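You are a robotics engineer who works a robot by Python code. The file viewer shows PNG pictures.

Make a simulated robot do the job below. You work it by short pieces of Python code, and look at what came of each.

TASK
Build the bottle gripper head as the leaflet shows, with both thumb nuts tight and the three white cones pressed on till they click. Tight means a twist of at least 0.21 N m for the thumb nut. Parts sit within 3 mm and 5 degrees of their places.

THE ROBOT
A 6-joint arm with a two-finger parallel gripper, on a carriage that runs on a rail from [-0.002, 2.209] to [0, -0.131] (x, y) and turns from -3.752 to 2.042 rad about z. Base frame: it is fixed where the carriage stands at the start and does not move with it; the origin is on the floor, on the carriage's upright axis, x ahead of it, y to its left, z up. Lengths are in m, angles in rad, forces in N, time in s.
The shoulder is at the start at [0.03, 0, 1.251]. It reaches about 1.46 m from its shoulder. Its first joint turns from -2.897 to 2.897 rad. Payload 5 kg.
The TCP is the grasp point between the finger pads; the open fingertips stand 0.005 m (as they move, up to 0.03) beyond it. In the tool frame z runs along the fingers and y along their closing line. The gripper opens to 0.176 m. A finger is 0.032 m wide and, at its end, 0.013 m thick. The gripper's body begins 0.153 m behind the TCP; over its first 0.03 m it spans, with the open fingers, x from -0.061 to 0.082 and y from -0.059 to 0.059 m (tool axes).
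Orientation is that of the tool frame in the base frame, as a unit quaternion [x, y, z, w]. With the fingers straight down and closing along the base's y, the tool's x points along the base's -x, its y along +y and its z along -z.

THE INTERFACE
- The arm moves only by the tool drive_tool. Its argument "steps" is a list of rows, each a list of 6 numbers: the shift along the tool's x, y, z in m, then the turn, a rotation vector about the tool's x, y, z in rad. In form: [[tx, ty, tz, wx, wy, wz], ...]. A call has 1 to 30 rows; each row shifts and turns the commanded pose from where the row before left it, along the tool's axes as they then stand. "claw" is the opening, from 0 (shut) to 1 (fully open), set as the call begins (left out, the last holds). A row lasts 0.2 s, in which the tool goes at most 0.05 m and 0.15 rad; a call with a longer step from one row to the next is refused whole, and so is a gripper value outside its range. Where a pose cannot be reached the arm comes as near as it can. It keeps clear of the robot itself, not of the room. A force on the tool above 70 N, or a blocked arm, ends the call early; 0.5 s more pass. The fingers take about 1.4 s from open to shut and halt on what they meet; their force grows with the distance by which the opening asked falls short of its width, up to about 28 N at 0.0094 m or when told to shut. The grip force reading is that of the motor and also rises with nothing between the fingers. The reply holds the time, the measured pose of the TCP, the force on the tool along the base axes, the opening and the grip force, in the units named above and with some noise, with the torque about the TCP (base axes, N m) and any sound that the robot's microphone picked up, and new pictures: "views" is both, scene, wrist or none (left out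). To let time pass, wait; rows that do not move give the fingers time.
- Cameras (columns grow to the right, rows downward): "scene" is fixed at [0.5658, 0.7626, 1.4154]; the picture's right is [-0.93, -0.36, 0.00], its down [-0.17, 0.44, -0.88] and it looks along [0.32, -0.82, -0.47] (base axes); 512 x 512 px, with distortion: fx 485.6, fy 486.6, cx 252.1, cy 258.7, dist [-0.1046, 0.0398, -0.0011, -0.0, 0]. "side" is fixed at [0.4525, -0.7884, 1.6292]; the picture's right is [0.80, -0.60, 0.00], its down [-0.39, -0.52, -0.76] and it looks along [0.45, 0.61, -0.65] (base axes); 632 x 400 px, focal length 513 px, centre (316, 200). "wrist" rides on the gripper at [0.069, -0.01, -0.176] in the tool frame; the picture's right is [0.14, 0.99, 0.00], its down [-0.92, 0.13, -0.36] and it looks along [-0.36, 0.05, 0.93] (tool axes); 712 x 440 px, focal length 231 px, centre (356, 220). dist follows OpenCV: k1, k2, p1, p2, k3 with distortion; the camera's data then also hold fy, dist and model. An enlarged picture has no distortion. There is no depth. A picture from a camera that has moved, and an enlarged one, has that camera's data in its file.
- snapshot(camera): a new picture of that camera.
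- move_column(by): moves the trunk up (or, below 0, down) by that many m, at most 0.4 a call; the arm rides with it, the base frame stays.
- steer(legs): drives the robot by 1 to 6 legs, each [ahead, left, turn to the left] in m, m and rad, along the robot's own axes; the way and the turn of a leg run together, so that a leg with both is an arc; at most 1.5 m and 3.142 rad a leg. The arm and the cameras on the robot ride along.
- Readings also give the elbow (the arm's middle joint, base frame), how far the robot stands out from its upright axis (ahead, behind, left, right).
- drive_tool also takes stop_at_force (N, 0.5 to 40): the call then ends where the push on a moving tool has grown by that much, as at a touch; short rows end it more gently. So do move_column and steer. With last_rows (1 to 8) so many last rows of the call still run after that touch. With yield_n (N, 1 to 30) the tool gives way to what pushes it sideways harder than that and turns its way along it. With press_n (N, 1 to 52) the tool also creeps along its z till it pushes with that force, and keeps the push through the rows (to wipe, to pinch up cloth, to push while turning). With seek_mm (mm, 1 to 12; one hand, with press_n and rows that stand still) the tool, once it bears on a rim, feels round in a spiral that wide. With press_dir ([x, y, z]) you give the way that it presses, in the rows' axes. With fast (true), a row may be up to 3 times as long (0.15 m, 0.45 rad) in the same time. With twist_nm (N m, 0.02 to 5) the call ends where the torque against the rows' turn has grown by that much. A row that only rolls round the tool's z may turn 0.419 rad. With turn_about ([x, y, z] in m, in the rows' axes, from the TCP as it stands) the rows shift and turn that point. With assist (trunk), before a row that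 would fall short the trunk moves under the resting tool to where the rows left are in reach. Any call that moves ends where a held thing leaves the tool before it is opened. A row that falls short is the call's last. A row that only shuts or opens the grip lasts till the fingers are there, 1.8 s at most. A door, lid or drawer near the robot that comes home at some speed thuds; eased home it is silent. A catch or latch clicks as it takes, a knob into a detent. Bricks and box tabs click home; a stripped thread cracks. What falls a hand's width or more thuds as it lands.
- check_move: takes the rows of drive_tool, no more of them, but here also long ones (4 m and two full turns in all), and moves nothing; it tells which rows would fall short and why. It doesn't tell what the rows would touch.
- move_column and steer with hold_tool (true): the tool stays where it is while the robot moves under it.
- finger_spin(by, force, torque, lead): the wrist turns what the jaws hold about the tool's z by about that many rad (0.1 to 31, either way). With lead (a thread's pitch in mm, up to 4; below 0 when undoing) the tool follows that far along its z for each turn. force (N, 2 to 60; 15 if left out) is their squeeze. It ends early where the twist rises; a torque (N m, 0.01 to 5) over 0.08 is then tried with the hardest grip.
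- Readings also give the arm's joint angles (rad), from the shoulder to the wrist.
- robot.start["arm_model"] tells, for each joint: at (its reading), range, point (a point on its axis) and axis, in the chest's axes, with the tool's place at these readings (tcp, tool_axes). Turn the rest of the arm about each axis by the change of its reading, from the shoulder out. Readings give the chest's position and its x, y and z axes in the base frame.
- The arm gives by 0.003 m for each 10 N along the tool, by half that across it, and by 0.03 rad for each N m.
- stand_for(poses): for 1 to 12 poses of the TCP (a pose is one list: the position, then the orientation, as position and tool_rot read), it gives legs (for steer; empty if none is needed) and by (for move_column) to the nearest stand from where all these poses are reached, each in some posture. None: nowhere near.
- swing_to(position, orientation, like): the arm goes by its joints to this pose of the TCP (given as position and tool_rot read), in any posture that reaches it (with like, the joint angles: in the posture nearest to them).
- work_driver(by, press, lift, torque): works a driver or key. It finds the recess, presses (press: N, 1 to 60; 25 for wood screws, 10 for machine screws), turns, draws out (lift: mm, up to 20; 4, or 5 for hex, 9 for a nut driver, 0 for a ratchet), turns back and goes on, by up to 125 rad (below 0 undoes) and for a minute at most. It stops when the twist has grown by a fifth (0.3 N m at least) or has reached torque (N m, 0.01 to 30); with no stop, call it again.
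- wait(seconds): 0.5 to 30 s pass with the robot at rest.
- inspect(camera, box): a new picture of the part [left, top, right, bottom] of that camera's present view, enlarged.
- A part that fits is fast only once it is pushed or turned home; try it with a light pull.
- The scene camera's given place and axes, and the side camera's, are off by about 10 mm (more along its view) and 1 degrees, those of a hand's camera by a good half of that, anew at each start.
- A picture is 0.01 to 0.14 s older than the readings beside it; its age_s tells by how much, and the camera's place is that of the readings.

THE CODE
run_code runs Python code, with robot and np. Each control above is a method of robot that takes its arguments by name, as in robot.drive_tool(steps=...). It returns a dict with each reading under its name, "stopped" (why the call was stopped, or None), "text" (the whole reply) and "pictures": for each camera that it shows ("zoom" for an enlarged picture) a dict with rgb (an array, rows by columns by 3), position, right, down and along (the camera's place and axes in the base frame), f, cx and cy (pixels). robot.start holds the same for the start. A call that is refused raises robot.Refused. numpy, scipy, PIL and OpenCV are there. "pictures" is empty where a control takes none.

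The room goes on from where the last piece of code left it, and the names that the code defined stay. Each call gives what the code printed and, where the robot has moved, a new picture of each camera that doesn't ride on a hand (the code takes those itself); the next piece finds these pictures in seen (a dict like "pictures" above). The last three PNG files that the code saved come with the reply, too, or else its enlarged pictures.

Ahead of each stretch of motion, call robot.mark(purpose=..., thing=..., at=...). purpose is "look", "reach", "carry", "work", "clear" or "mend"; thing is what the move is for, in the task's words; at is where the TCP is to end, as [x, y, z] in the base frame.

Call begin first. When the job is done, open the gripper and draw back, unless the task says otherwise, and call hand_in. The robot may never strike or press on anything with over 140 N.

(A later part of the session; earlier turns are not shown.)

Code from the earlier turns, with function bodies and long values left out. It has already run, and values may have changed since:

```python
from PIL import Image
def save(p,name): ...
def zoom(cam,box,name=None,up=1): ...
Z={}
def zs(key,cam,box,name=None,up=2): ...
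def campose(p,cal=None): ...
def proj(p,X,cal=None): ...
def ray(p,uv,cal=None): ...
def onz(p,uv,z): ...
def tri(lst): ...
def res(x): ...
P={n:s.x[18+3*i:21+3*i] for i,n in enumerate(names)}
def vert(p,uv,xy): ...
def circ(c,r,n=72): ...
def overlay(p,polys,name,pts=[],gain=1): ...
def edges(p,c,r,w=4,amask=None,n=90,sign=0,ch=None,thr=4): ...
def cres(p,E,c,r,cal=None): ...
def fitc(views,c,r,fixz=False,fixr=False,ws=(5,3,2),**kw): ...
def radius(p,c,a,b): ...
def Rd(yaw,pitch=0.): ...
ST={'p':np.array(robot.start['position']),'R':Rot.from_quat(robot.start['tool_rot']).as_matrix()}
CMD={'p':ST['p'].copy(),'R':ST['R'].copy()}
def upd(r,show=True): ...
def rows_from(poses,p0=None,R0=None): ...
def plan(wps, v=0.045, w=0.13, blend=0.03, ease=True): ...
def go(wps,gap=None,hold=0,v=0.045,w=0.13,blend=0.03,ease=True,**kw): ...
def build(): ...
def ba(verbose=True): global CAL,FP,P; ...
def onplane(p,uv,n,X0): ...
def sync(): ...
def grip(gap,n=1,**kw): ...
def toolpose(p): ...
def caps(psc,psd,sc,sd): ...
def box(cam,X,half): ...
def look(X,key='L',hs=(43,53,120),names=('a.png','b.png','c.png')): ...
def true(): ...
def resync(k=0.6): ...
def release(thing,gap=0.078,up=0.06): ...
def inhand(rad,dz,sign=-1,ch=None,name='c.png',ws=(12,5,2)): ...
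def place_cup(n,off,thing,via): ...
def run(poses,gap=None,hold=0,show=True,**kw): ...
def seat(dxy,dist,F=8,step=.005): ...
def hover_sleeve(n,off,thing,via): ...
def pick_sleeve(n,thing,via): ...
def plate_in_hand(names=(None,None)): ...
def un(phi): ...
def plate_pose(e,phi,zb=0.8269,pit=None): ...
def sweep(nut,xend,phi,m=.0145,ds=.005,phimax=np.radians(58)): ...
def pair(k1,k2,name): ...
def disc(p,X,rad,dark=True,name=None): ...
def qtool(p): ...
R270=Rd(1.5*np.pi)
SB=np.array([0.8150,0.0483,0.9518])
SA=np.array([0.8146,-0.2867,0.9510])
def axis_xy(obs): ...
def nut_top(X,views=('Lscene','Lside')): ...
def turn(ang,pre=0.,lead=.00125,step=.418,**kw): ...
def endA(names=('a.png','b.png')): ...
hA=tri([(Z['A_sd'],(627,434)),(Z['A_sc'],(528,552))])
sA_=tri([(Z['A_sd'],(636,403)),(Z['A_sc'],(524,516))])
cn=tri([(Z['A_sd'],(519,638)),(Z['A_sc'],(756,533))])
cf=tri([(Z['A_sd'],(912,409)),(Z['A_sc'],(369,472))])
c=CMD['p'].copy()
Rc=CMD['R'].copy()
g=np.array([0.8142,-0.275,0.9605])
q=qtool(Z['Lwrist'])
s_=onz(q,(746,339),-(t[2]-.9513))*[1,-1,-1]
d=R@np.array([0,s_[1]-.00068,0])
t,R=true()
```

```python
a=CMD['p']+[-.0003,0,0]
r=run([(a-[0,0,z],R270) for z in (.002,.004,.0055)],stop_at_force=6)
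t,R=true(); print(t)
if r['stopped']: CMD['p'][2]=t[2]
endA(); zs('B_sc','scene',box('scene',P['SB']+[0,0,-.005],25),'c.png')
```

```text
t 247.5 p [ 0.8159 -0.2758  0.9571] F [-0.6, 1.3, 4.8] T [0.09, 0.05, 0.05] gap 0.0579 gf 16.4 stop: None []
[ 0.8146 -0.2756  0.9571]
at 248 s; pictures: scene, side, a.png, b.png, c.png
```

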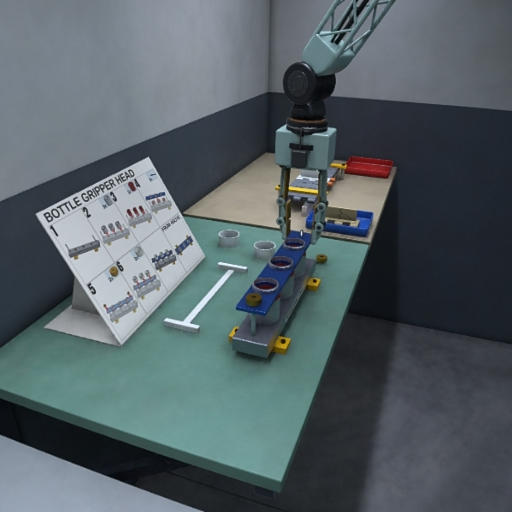

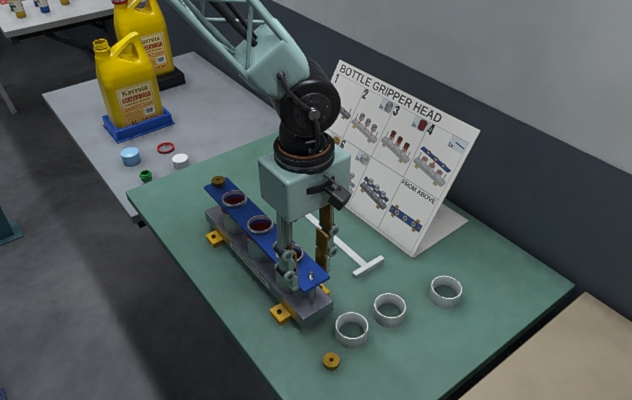

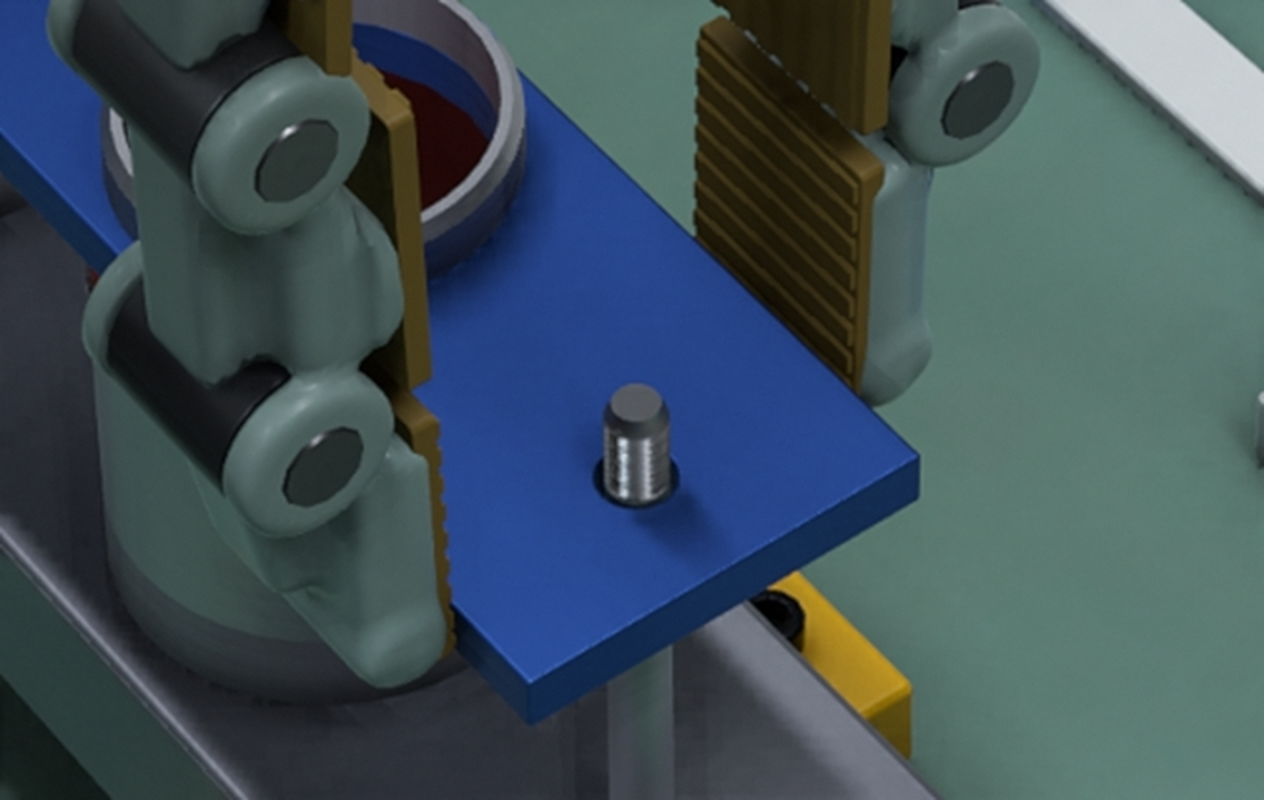

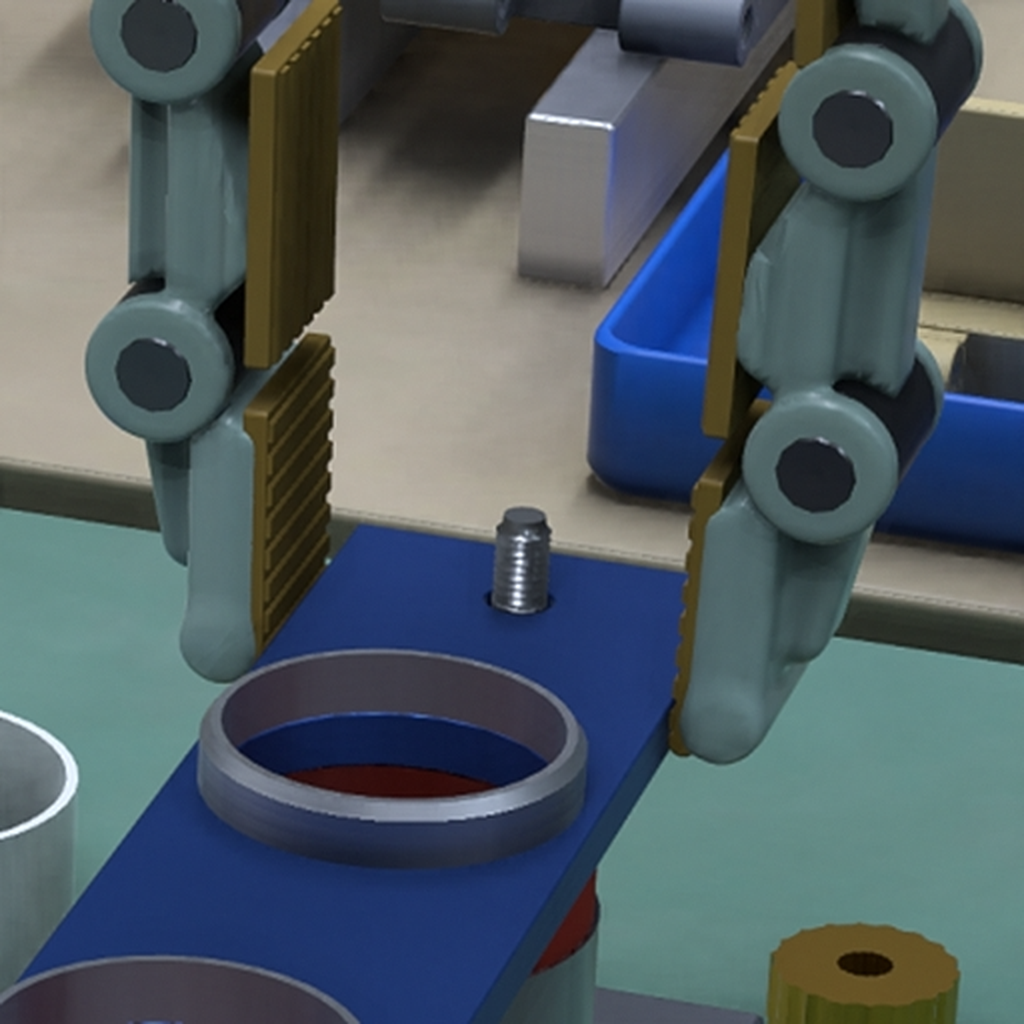

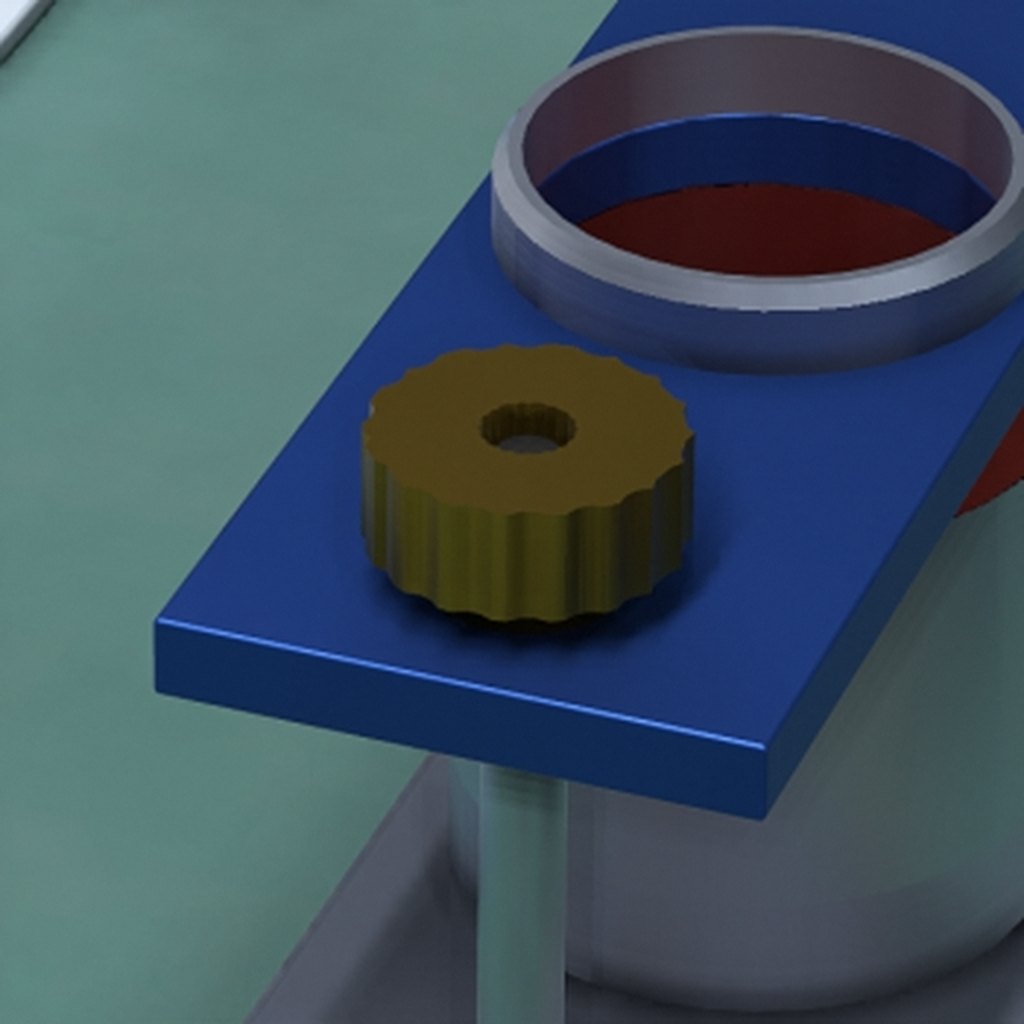

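```python
import inspect as _i
print(CMD)
print({k:np.round(v,4) for k,v in P.items() if k[0] in 'KT'})
look(P['T1'],hs=(40,50,0))
zs('w0','wrist',[0,0,712,440],'c.png',up=1.5)
print(true()[0])
```

```text
{'p': array([ 0.813 , -0.276 ,  0.9554]), 'R': array([[-0., -1.,  0.],
       [-1.,  0.,  0.],
       [ 0.,  0., -1.]])}
{'K1': array([ 0.8492, -0.3627,  0.8528]), 'K2': array([ 0.9361, -0.3719,  0.8527]), 'K3': array([ 1.0556, -0.4065,  0.8525]), 'T1': array([ 0.7807, -0.3891,  0.8386])}
[ 0.8146 -0.2756  0.9571]
at 248 s; pictures: a.png, b.png, c.png
```

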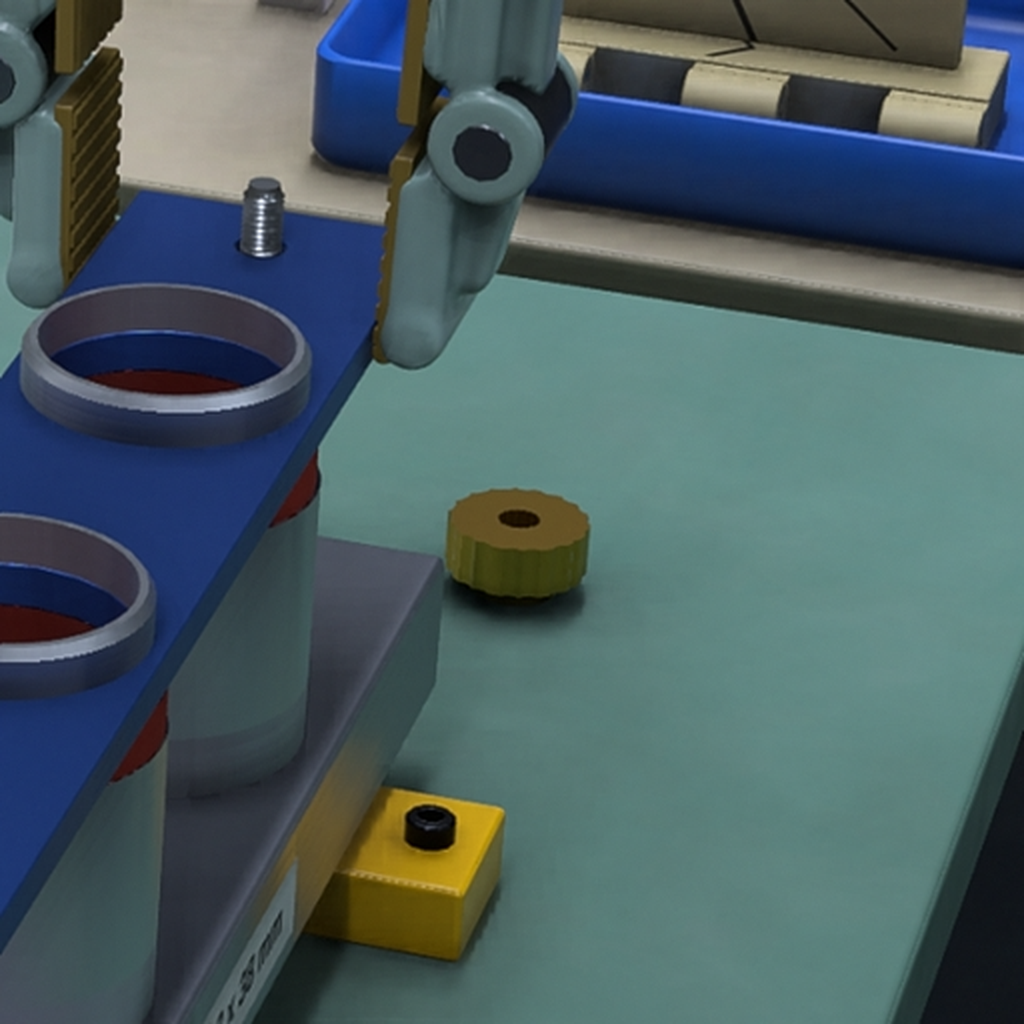

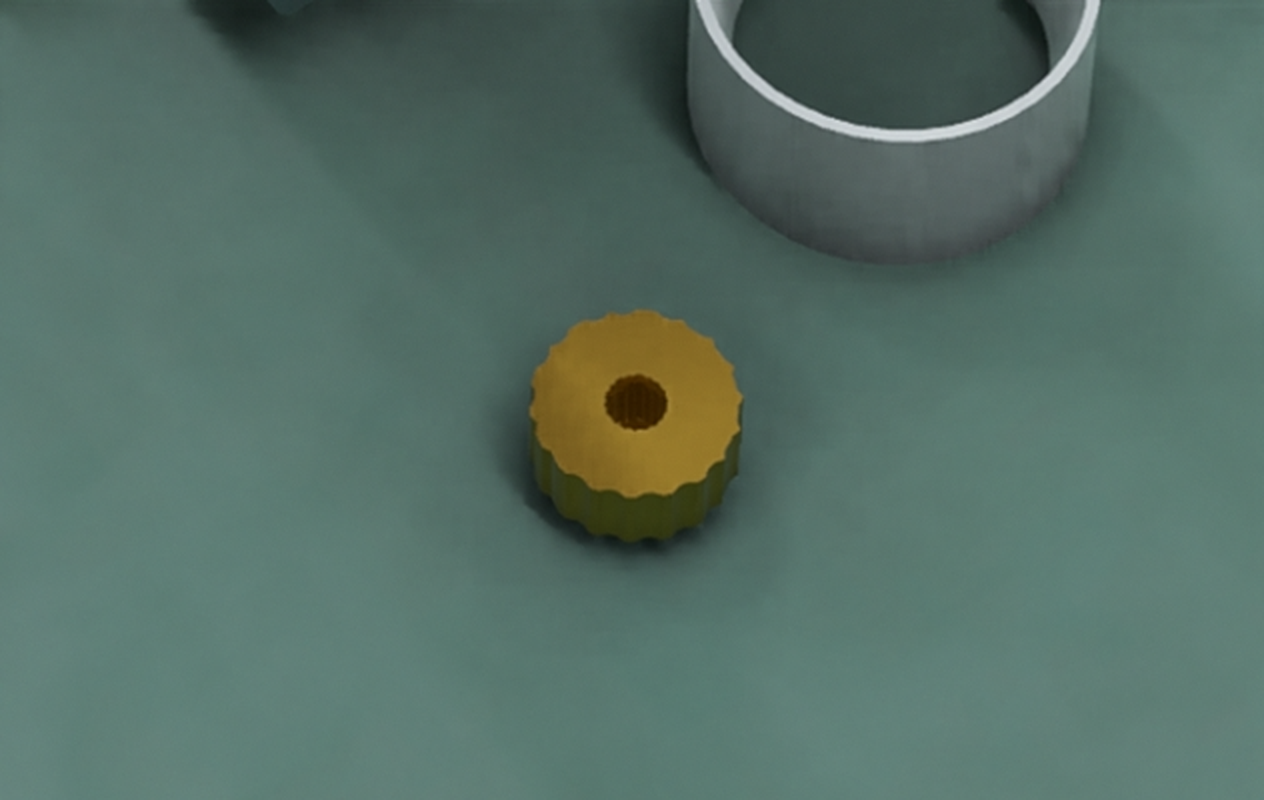

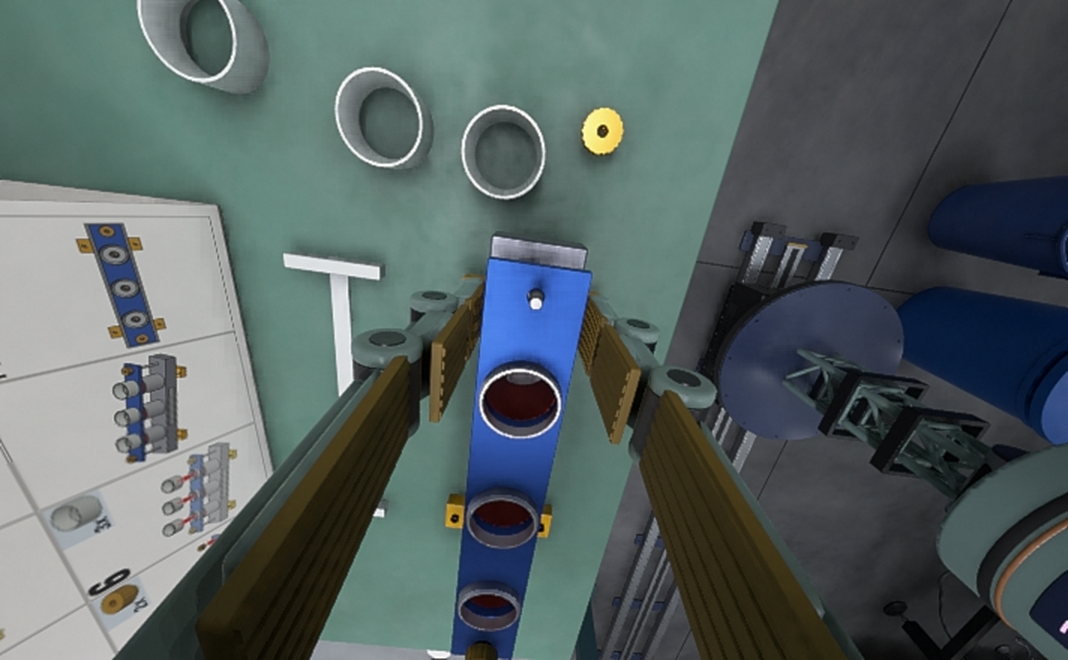

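```python
T1=np.array([0.7805,-0.3888,0.8386]); R210=Rd(np.radians(210))
robot.mark(purpose='clear',thing='blue plate',at=[0.8146,-0.276,1.0])
run([(CMD['p']+[0,0,.0015],CMD['R'])],gap=.074,hold=1)
go([np.array([0.8140,-0.276,0.995])])
robot.mark(purpose='reach',thing='second thumb nut',at=[T1[0],T1[1],0.857])
go([(np.array([0.79,-0.375,0.995]),Rd(np.radians(225))),(np.array([T1[0],T1[1],0.93]),R210),(np.array([T1[0],T1[1],0.885]),R210)],gap=.046,hold=1)
t,R=true(); print(t, ST['r']['joint_angles'] if 'joint_angles' in ST['r'] else ST['r'].keys())
look(T1,hs=(0,50,90)); zs('pl','scene',box('scene',np.array([.8146,-.12,.93]),90),'a.png')
print(nut_top(T1,('Lside','Lwrist')))
print(disc(Z['Lwrist'],T1,.0043))
```

```text
t 248.3 p [ 0.8152 -0.277   0.9558] F [0.4, 0.5, -0.1] T [0.03, -0.01, 0.0] gap 0.0736 gf 0.1 stop: None []
t 249.0 p [ 0.8161 -0.276   0.993 ] F [0.8, -0.3, -1.6] T [0.03, 0.13, 0.03] gap 0.0736 gf 0.2 stop: None []
t 251.8 p [ 0.7829 -0.3888  0.8832] F [0.5, -0.1, 0.1] T [-0.03, 0.02, 0.0] gap 0.0457 gf 0.1 stop: None []
[ 0.7813 -0.388   0.8838] dict_keys(['stopped', 'text', 'time_s', 'position', 'tool_rot', 'ft_force', 'ft_torque', 'finger_gap', 'finger_force', 'joint angles', 'elbow', "joints allow a turn about the tool's z of", 'trunk travel left (down, up)', 'robot x, y, heading', 'stands out', 'chest position', 'chest axes', 'pictures'])
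(array([ 0.7801, -0.3889,  0.8393]), np.float64(0.004299999742146522), np.float64(0.1414063191415094), [85, 83])
(array([ 0.7797, -0.3885,  0.8386]), np.float64(0.0043117682970249226), np.float64(0.04590256383590809), [90])
at 252 s; pictures: scene, side, b.png, c.png, a.png
```

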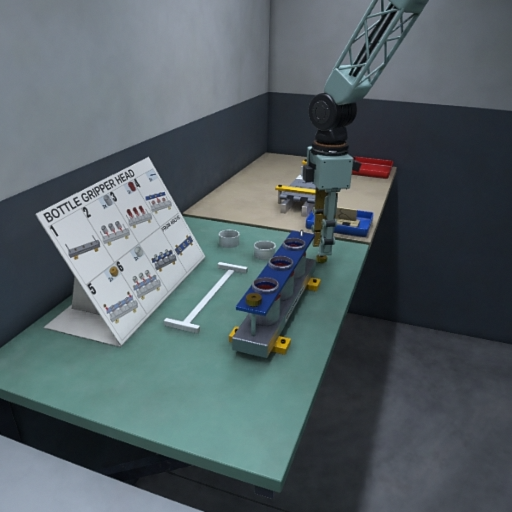

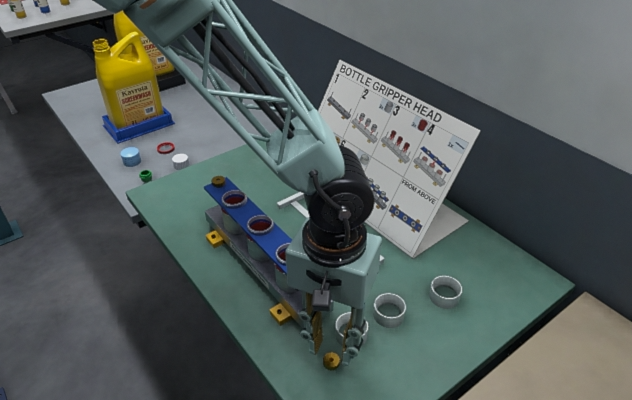

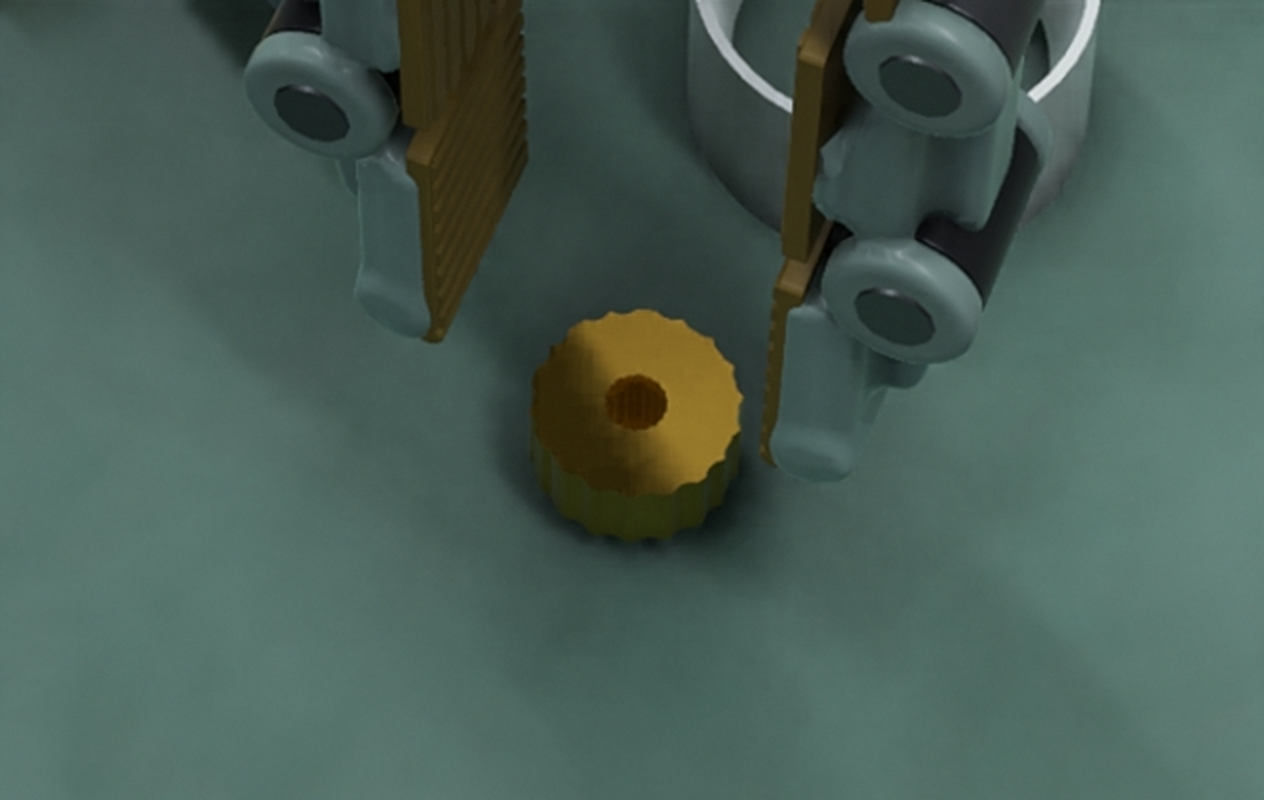

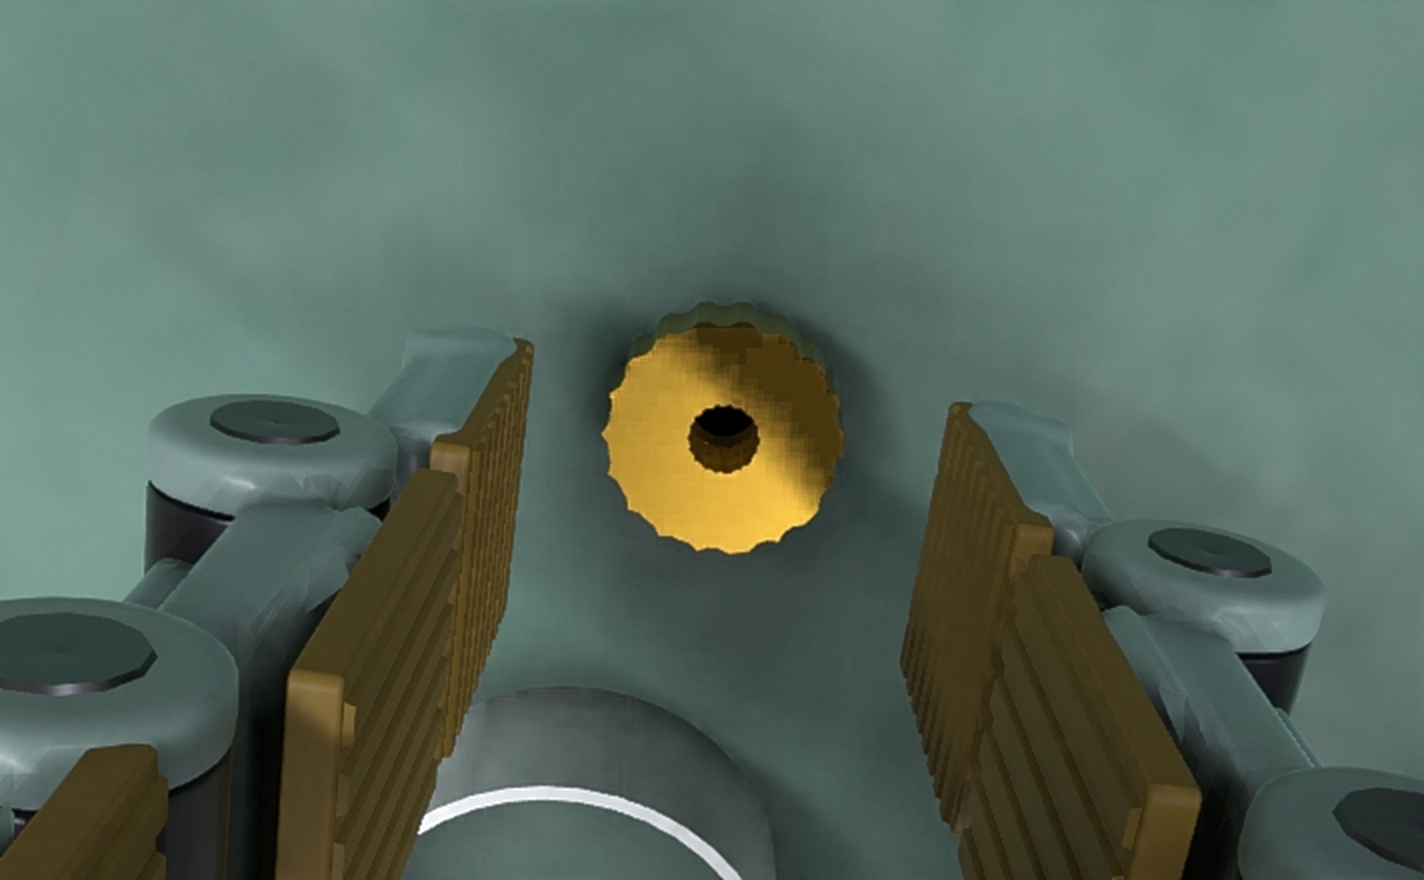

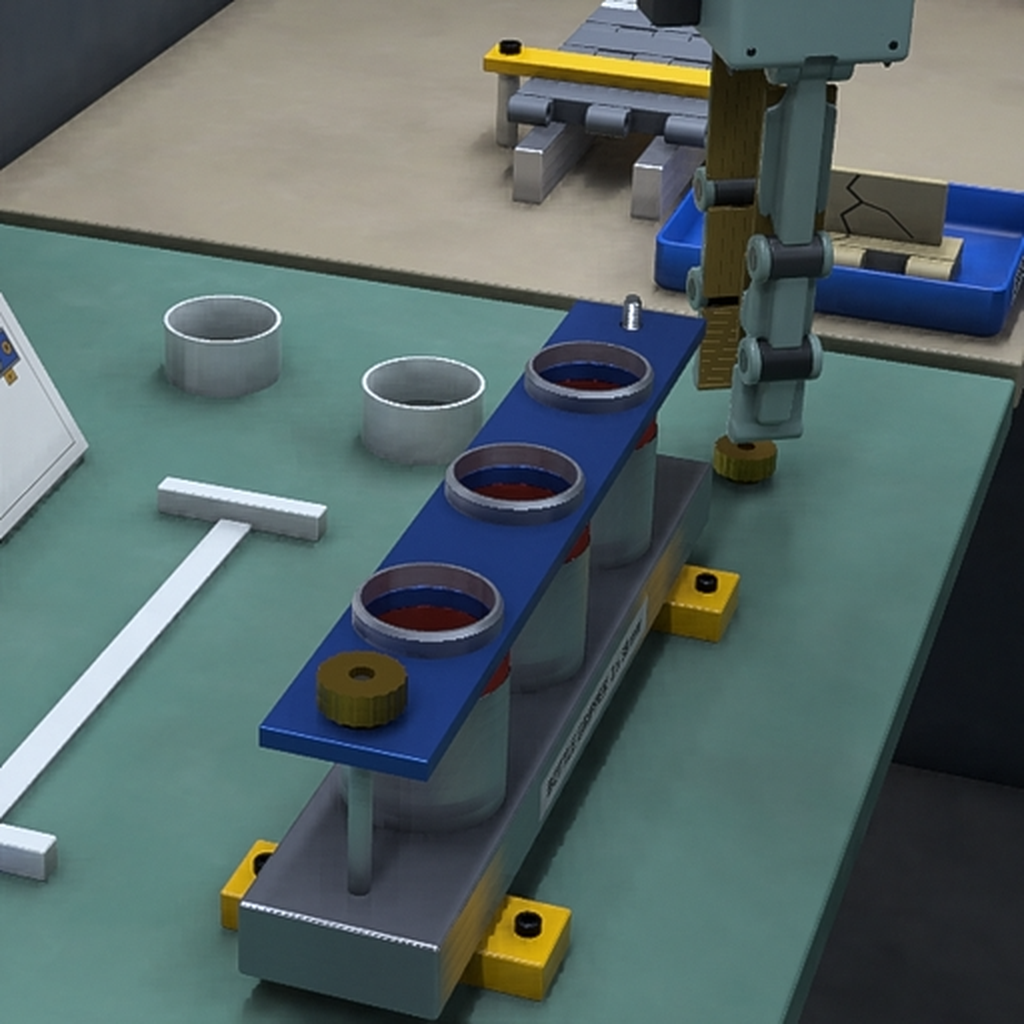

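```python
p=Z['Lwrist']; t,R=toolpose(p); print(t, R.T@(disc(p,T1,.0043)[0]-t)*1e3)
ts=np.array([true()[0] for i in range(5)]); print(ts.mean(0),ts.std(0))
print(CMD['p'])
tgt=np.array([T1[0]-.0009,T1[1]-.0005,0.8575])
robot.mark(purpose='reach',thing='second thumb nut',at=list(tgt))
go([tgt],v=.02,hold=1)
look(T1,hs=(0,40,60))
p=Z['Lwrist']; t,R=toolpose(p); print(t, R.T@(disc(p,T1,.0043)[0]-t)*1e3)
print(fitc([p],T1,.0043,fixr=True,ws=(8,4,3),sign=1,ch=(1,.5,0)))
```

```text
[ 0.7813 -0.388   0.8838] [ 1.5833  0.5441 45.164 ]
[ 0.7813 -0.388   0.8838] [0. 0. 0.]
[ 0.7805 -0.3888  0.885 ]
t 252.5 p [ 0.7819 -0.3904  0.857 ] F [-0.2, -0.2, -1.0] T [-0.01, 0.04, 0.02] gap 0.0457 gf 0.0 stop: None []
[ 0.7821 -0.3907  0.8561] [ 0.1683  1.1983 17.4671]
(array([ 0.7804, -0.3906,  0.8422]), np.float64(0.004299999745515257), np.float64(0.05487541895609878), [90])
at 253 s; pictures: scene, side, b.png, c.png
```

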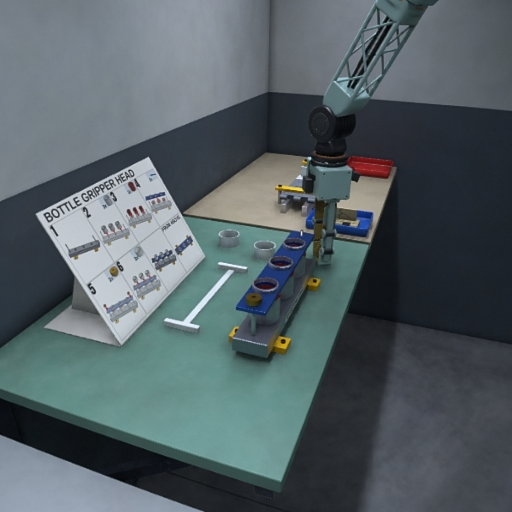

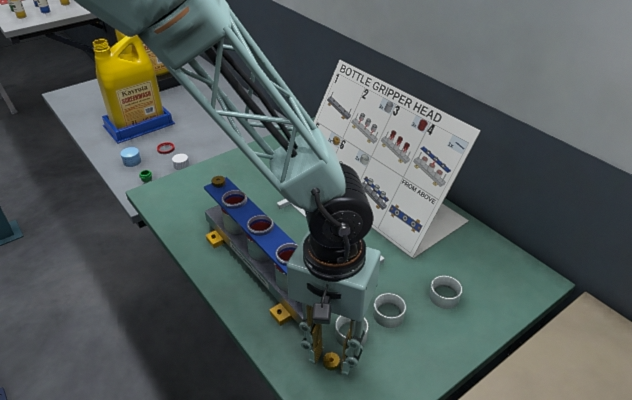

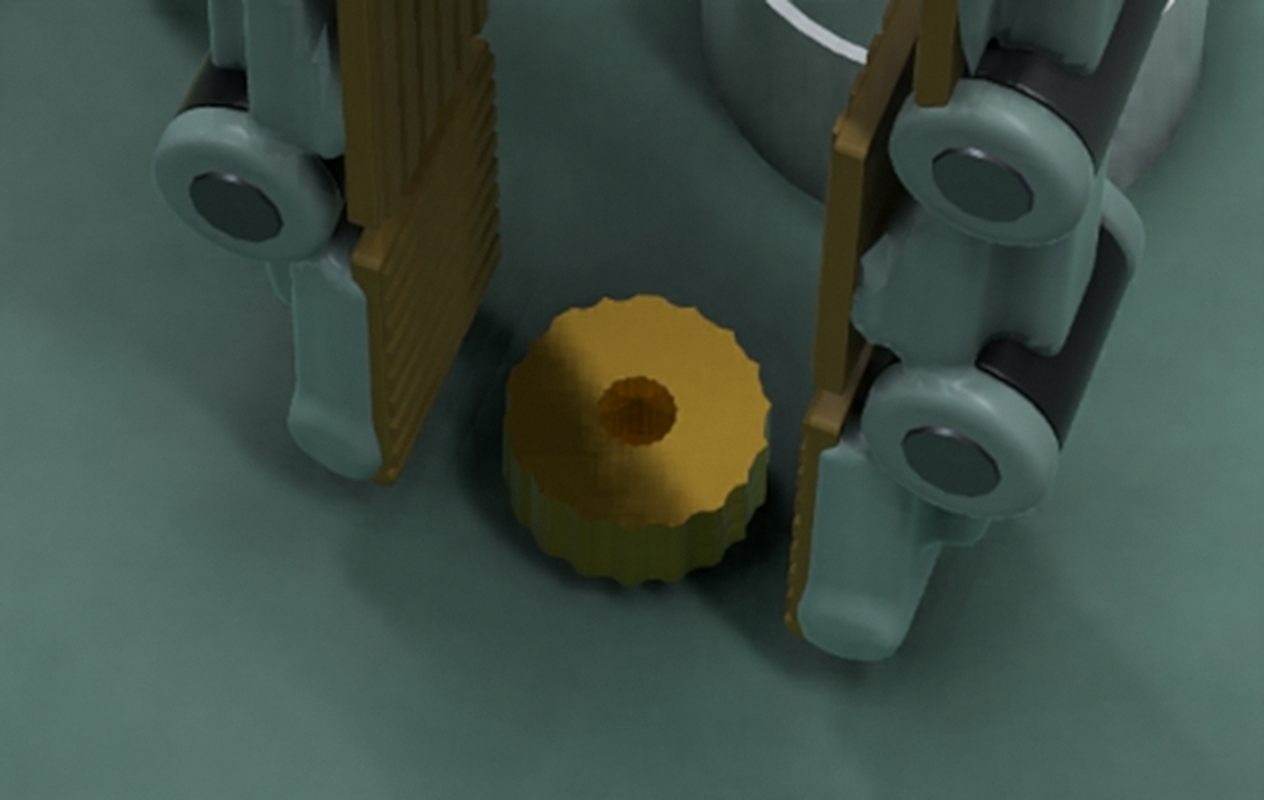

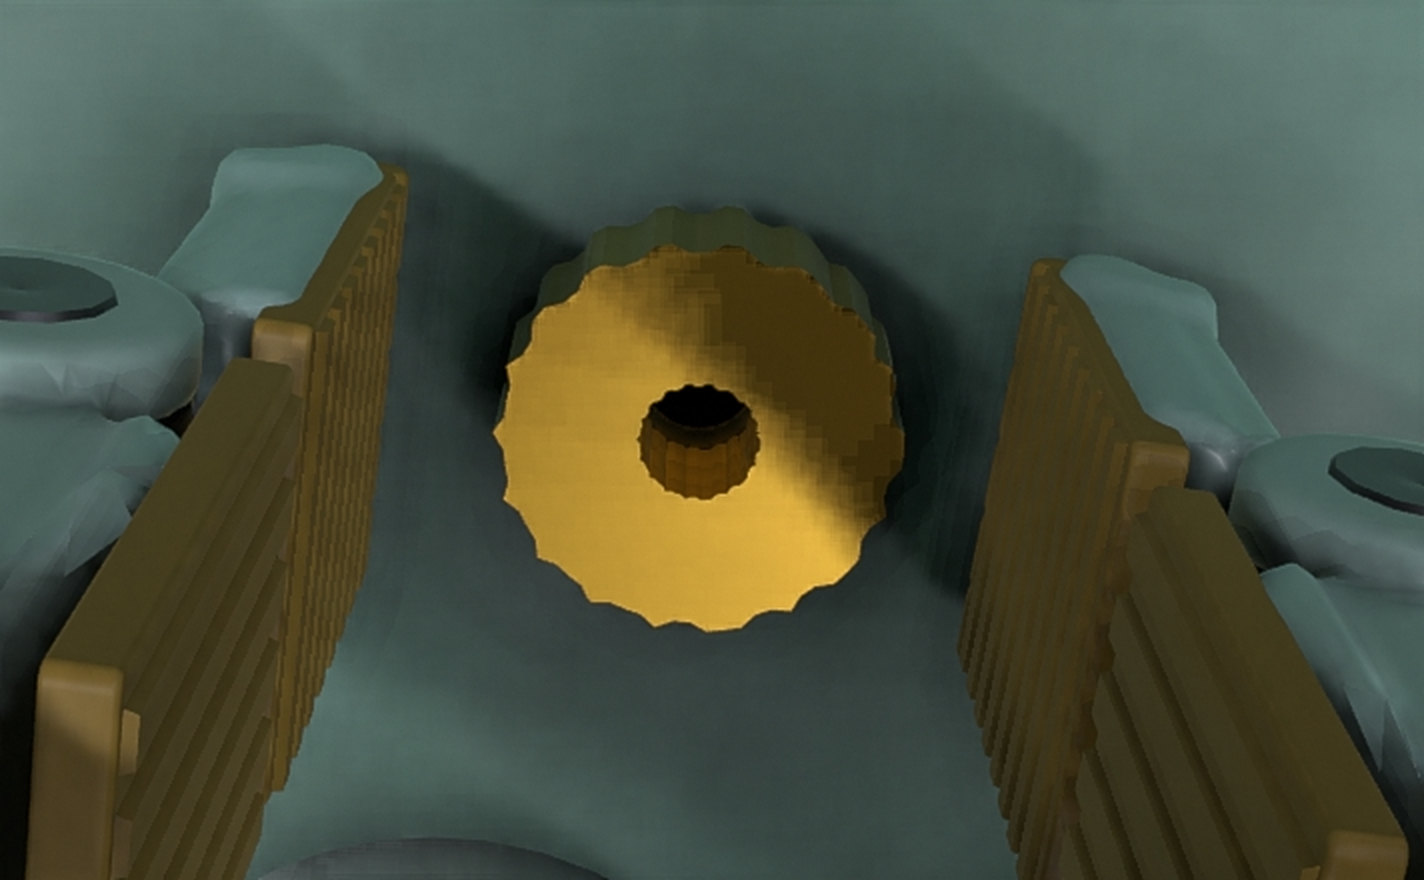

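```python
grip(0,3)
robot.mark(purpose='carry',thing='second thumb nut',at=[SA[0],SA[1],0.978])
c=CMD['p'].copy()
run([(c+[0,0,.002],R210),(c+[0,0,.006],R210),(c+[0,0,.016],R210)]+[],)
go([(np.array([c[0],c[1],0.94]),R210),(np.array([0.787,-0.365,1.005]),Rd(np.radians(235))),(np.array([SA[0]-.0005,SA[1],1.005]),R270),(np.array([SA[0]-.0005,SA[1],0.9895]),R270)],hold=2)
look(SA+[0,0,.008],hs=(30,40,60))
t,R=true(); print(t); print(nut_top(t-[0,0,.0175]))
print(R.T@(disc(Z['Lwrist'],t-[0,0,.0175],.0043)[0]-t)*1e3)
```

```text
t 253.7 p [ 0.7827 -0.3898  0.8555] F [0.3, 0.1, -0.5] T [-0.01, -0.02, 0.03] gap 0.029 gf 27.8 stop: None ['mean force: [0.23, -0.13, -0.11]']
t 254.7 p [ 0.7818 -0.3899  0.8747] F [-0.5, -0.2, -0.2] T [-0.01, -0.02, 0.0] gap 0.029 gf 27.2 stop: None []
t 257.5 p [ 0.8159 -0.2858  0.9892] F [-0.5, -0.2, -0.9] T [-0.01, -0.04, 0.01] gap 0.029 gf 28.0 stop: None ['mean force: [0.45, 0.01, -1.04]']
[ 0.8147 -0.286   0.9882]
(array([ 0.8159, -0.2864,  0.9712]), np.float64(0.004299992206178248), np.float64(0.037451679144414295), [90, 77])
[ 0.3355  0.7953 17.4939]
at 258 s; pictures: scene, side, a.png, b.png, c.png
```

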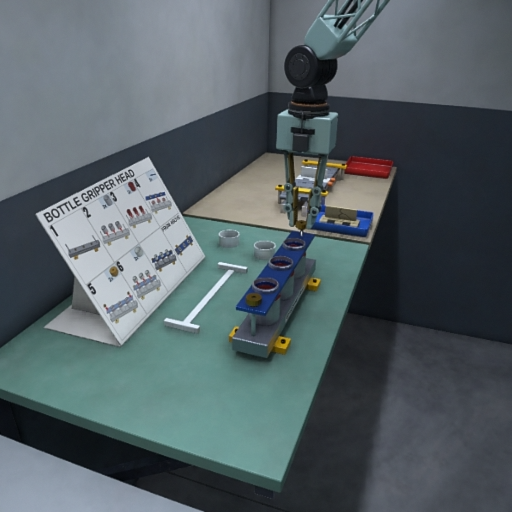

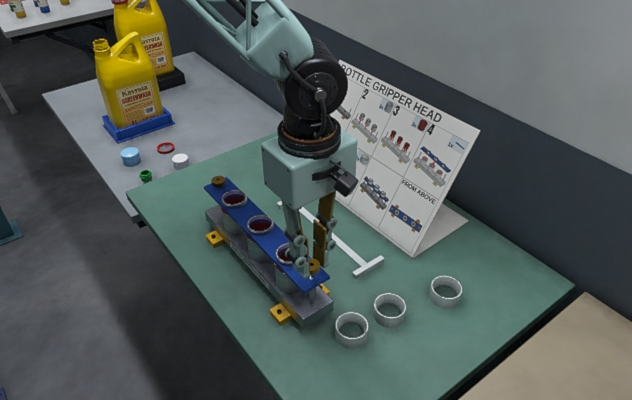

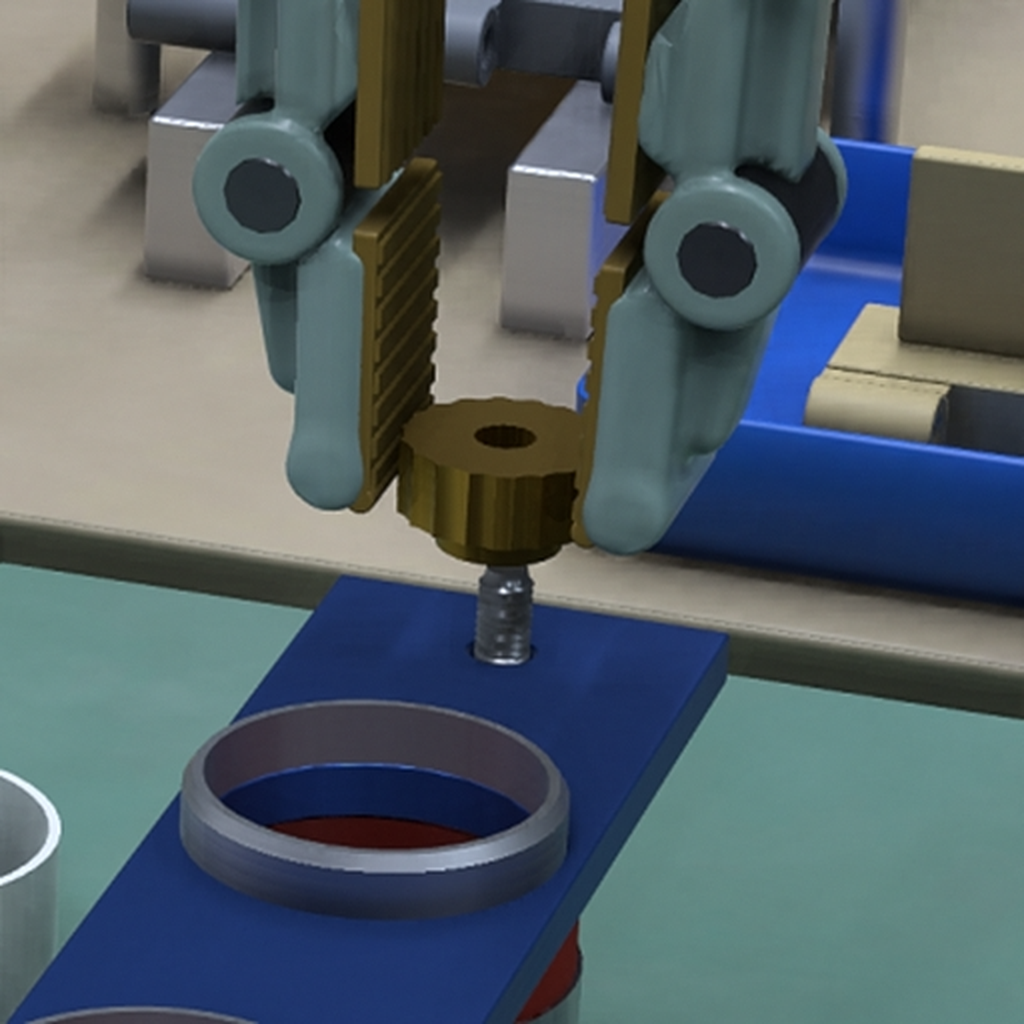

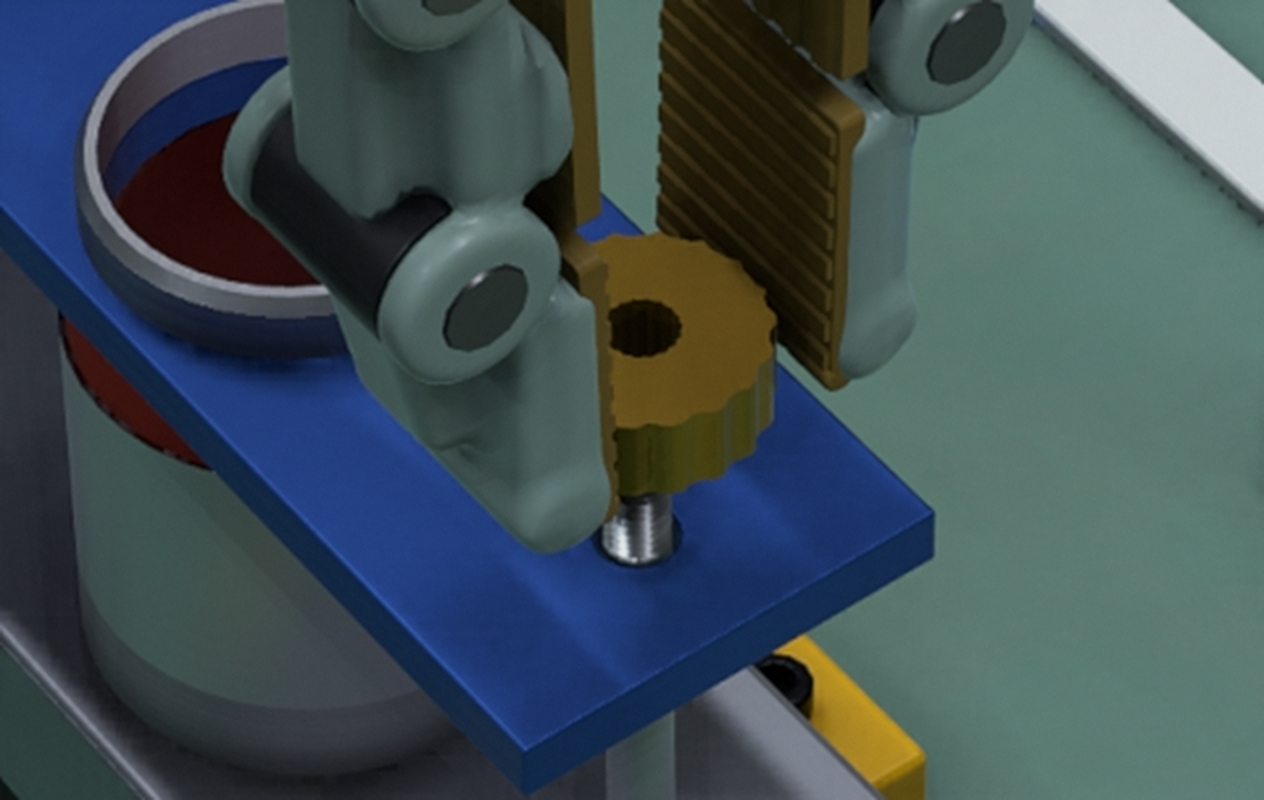

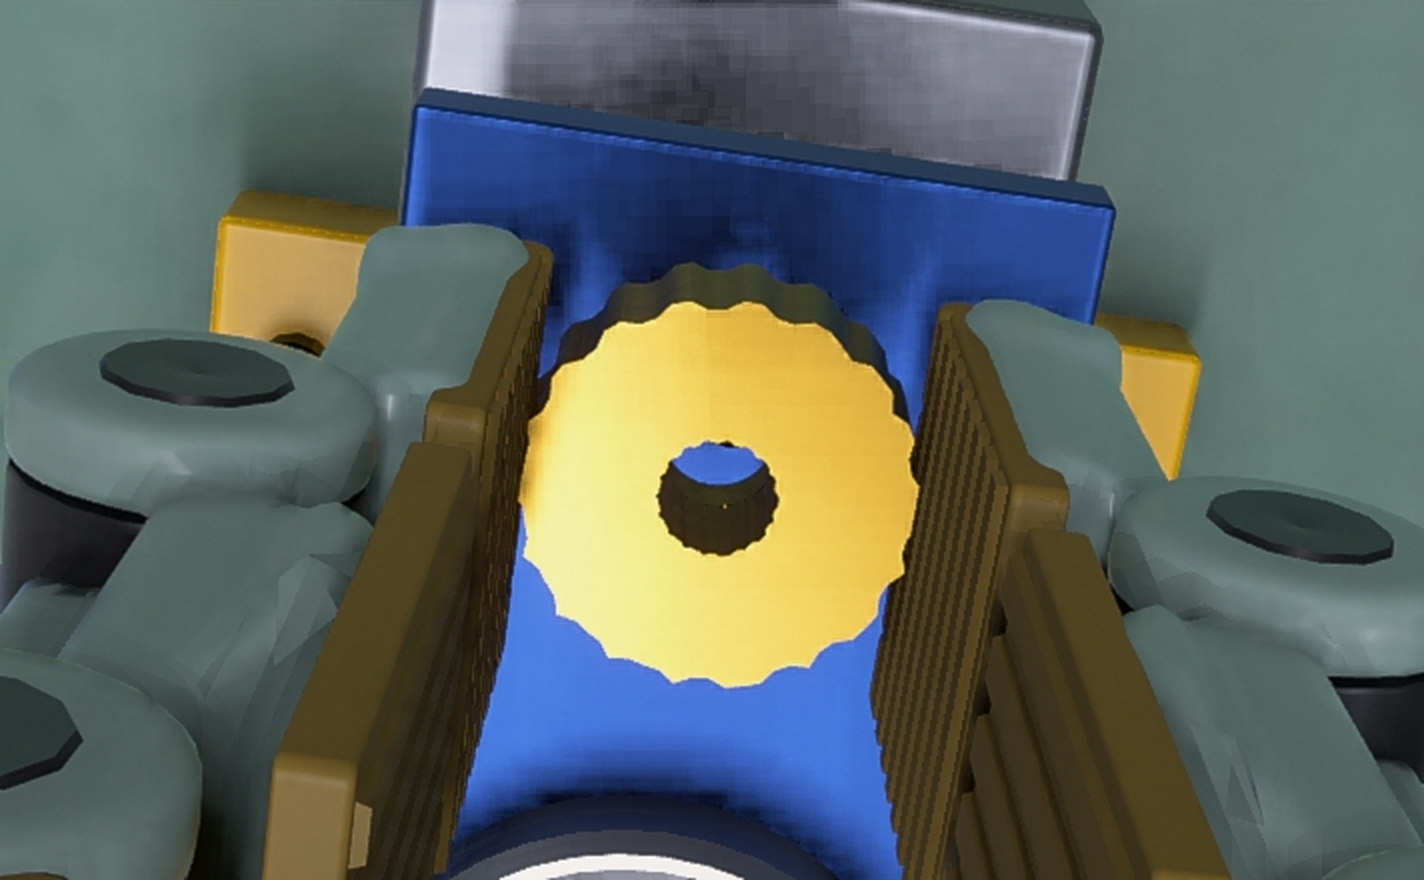

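```python
n=nut_top(t-[0,0,.0175])[0]
for k in ('Lscene','Lside'):
    p=Z[k]
    print(k,'nut top',proj(p,n)*2,'nut axis at .943',proj(p,np.r_[n[:2],.943])*2,'SA at .943',proj(p,np.r_[SA[:2],.943])*2)
from PIL import ImageDraw
for k,nm in (('Lscene','a.png'),('Lside','b.png')):
    p=Z[k]; im=Image.fromarray(p['rgb']); u=6; c=proj(p,np.r_[SA[:2],.945])[0]
    im=im.resize((im.width*u,im.height*u),Image.LANCZOS); d=ImageDraw.Draw(im)
    for X,col in ((n,(255,0,0)),(SA,(0,255,0))):
        th=np.linspace(0,2*np.pi,60)
        for z in (.939,.945):
            pts=(proj(p,np.c_[X[0]+.004*np.cos(th),X[1]+.004*np.sin(th),np.full(60,z)])+.5)*u
            d.line([tuple(q) for q in pts],fill=col,width=1)
    im.crop((int(c[0]*u-350),int(c[1]*u-400),int(c[0]*u+350),int(c[1]*u+250))).save(nm)
```

```text
Lscene nut top [[1010.5516  873.7747]] nut axis at .943 [[ 988.7922 1241.3222]] SA at .943 [[1008.0407 1242.2499]]
Lside nut top [[1283.984   656.6455]] nut axis at .943 [[1289.3754 1002.8448]] SA at .943 [[1274.296  1017.1915]]
at 258 s; pictures: a.png, b.png
```

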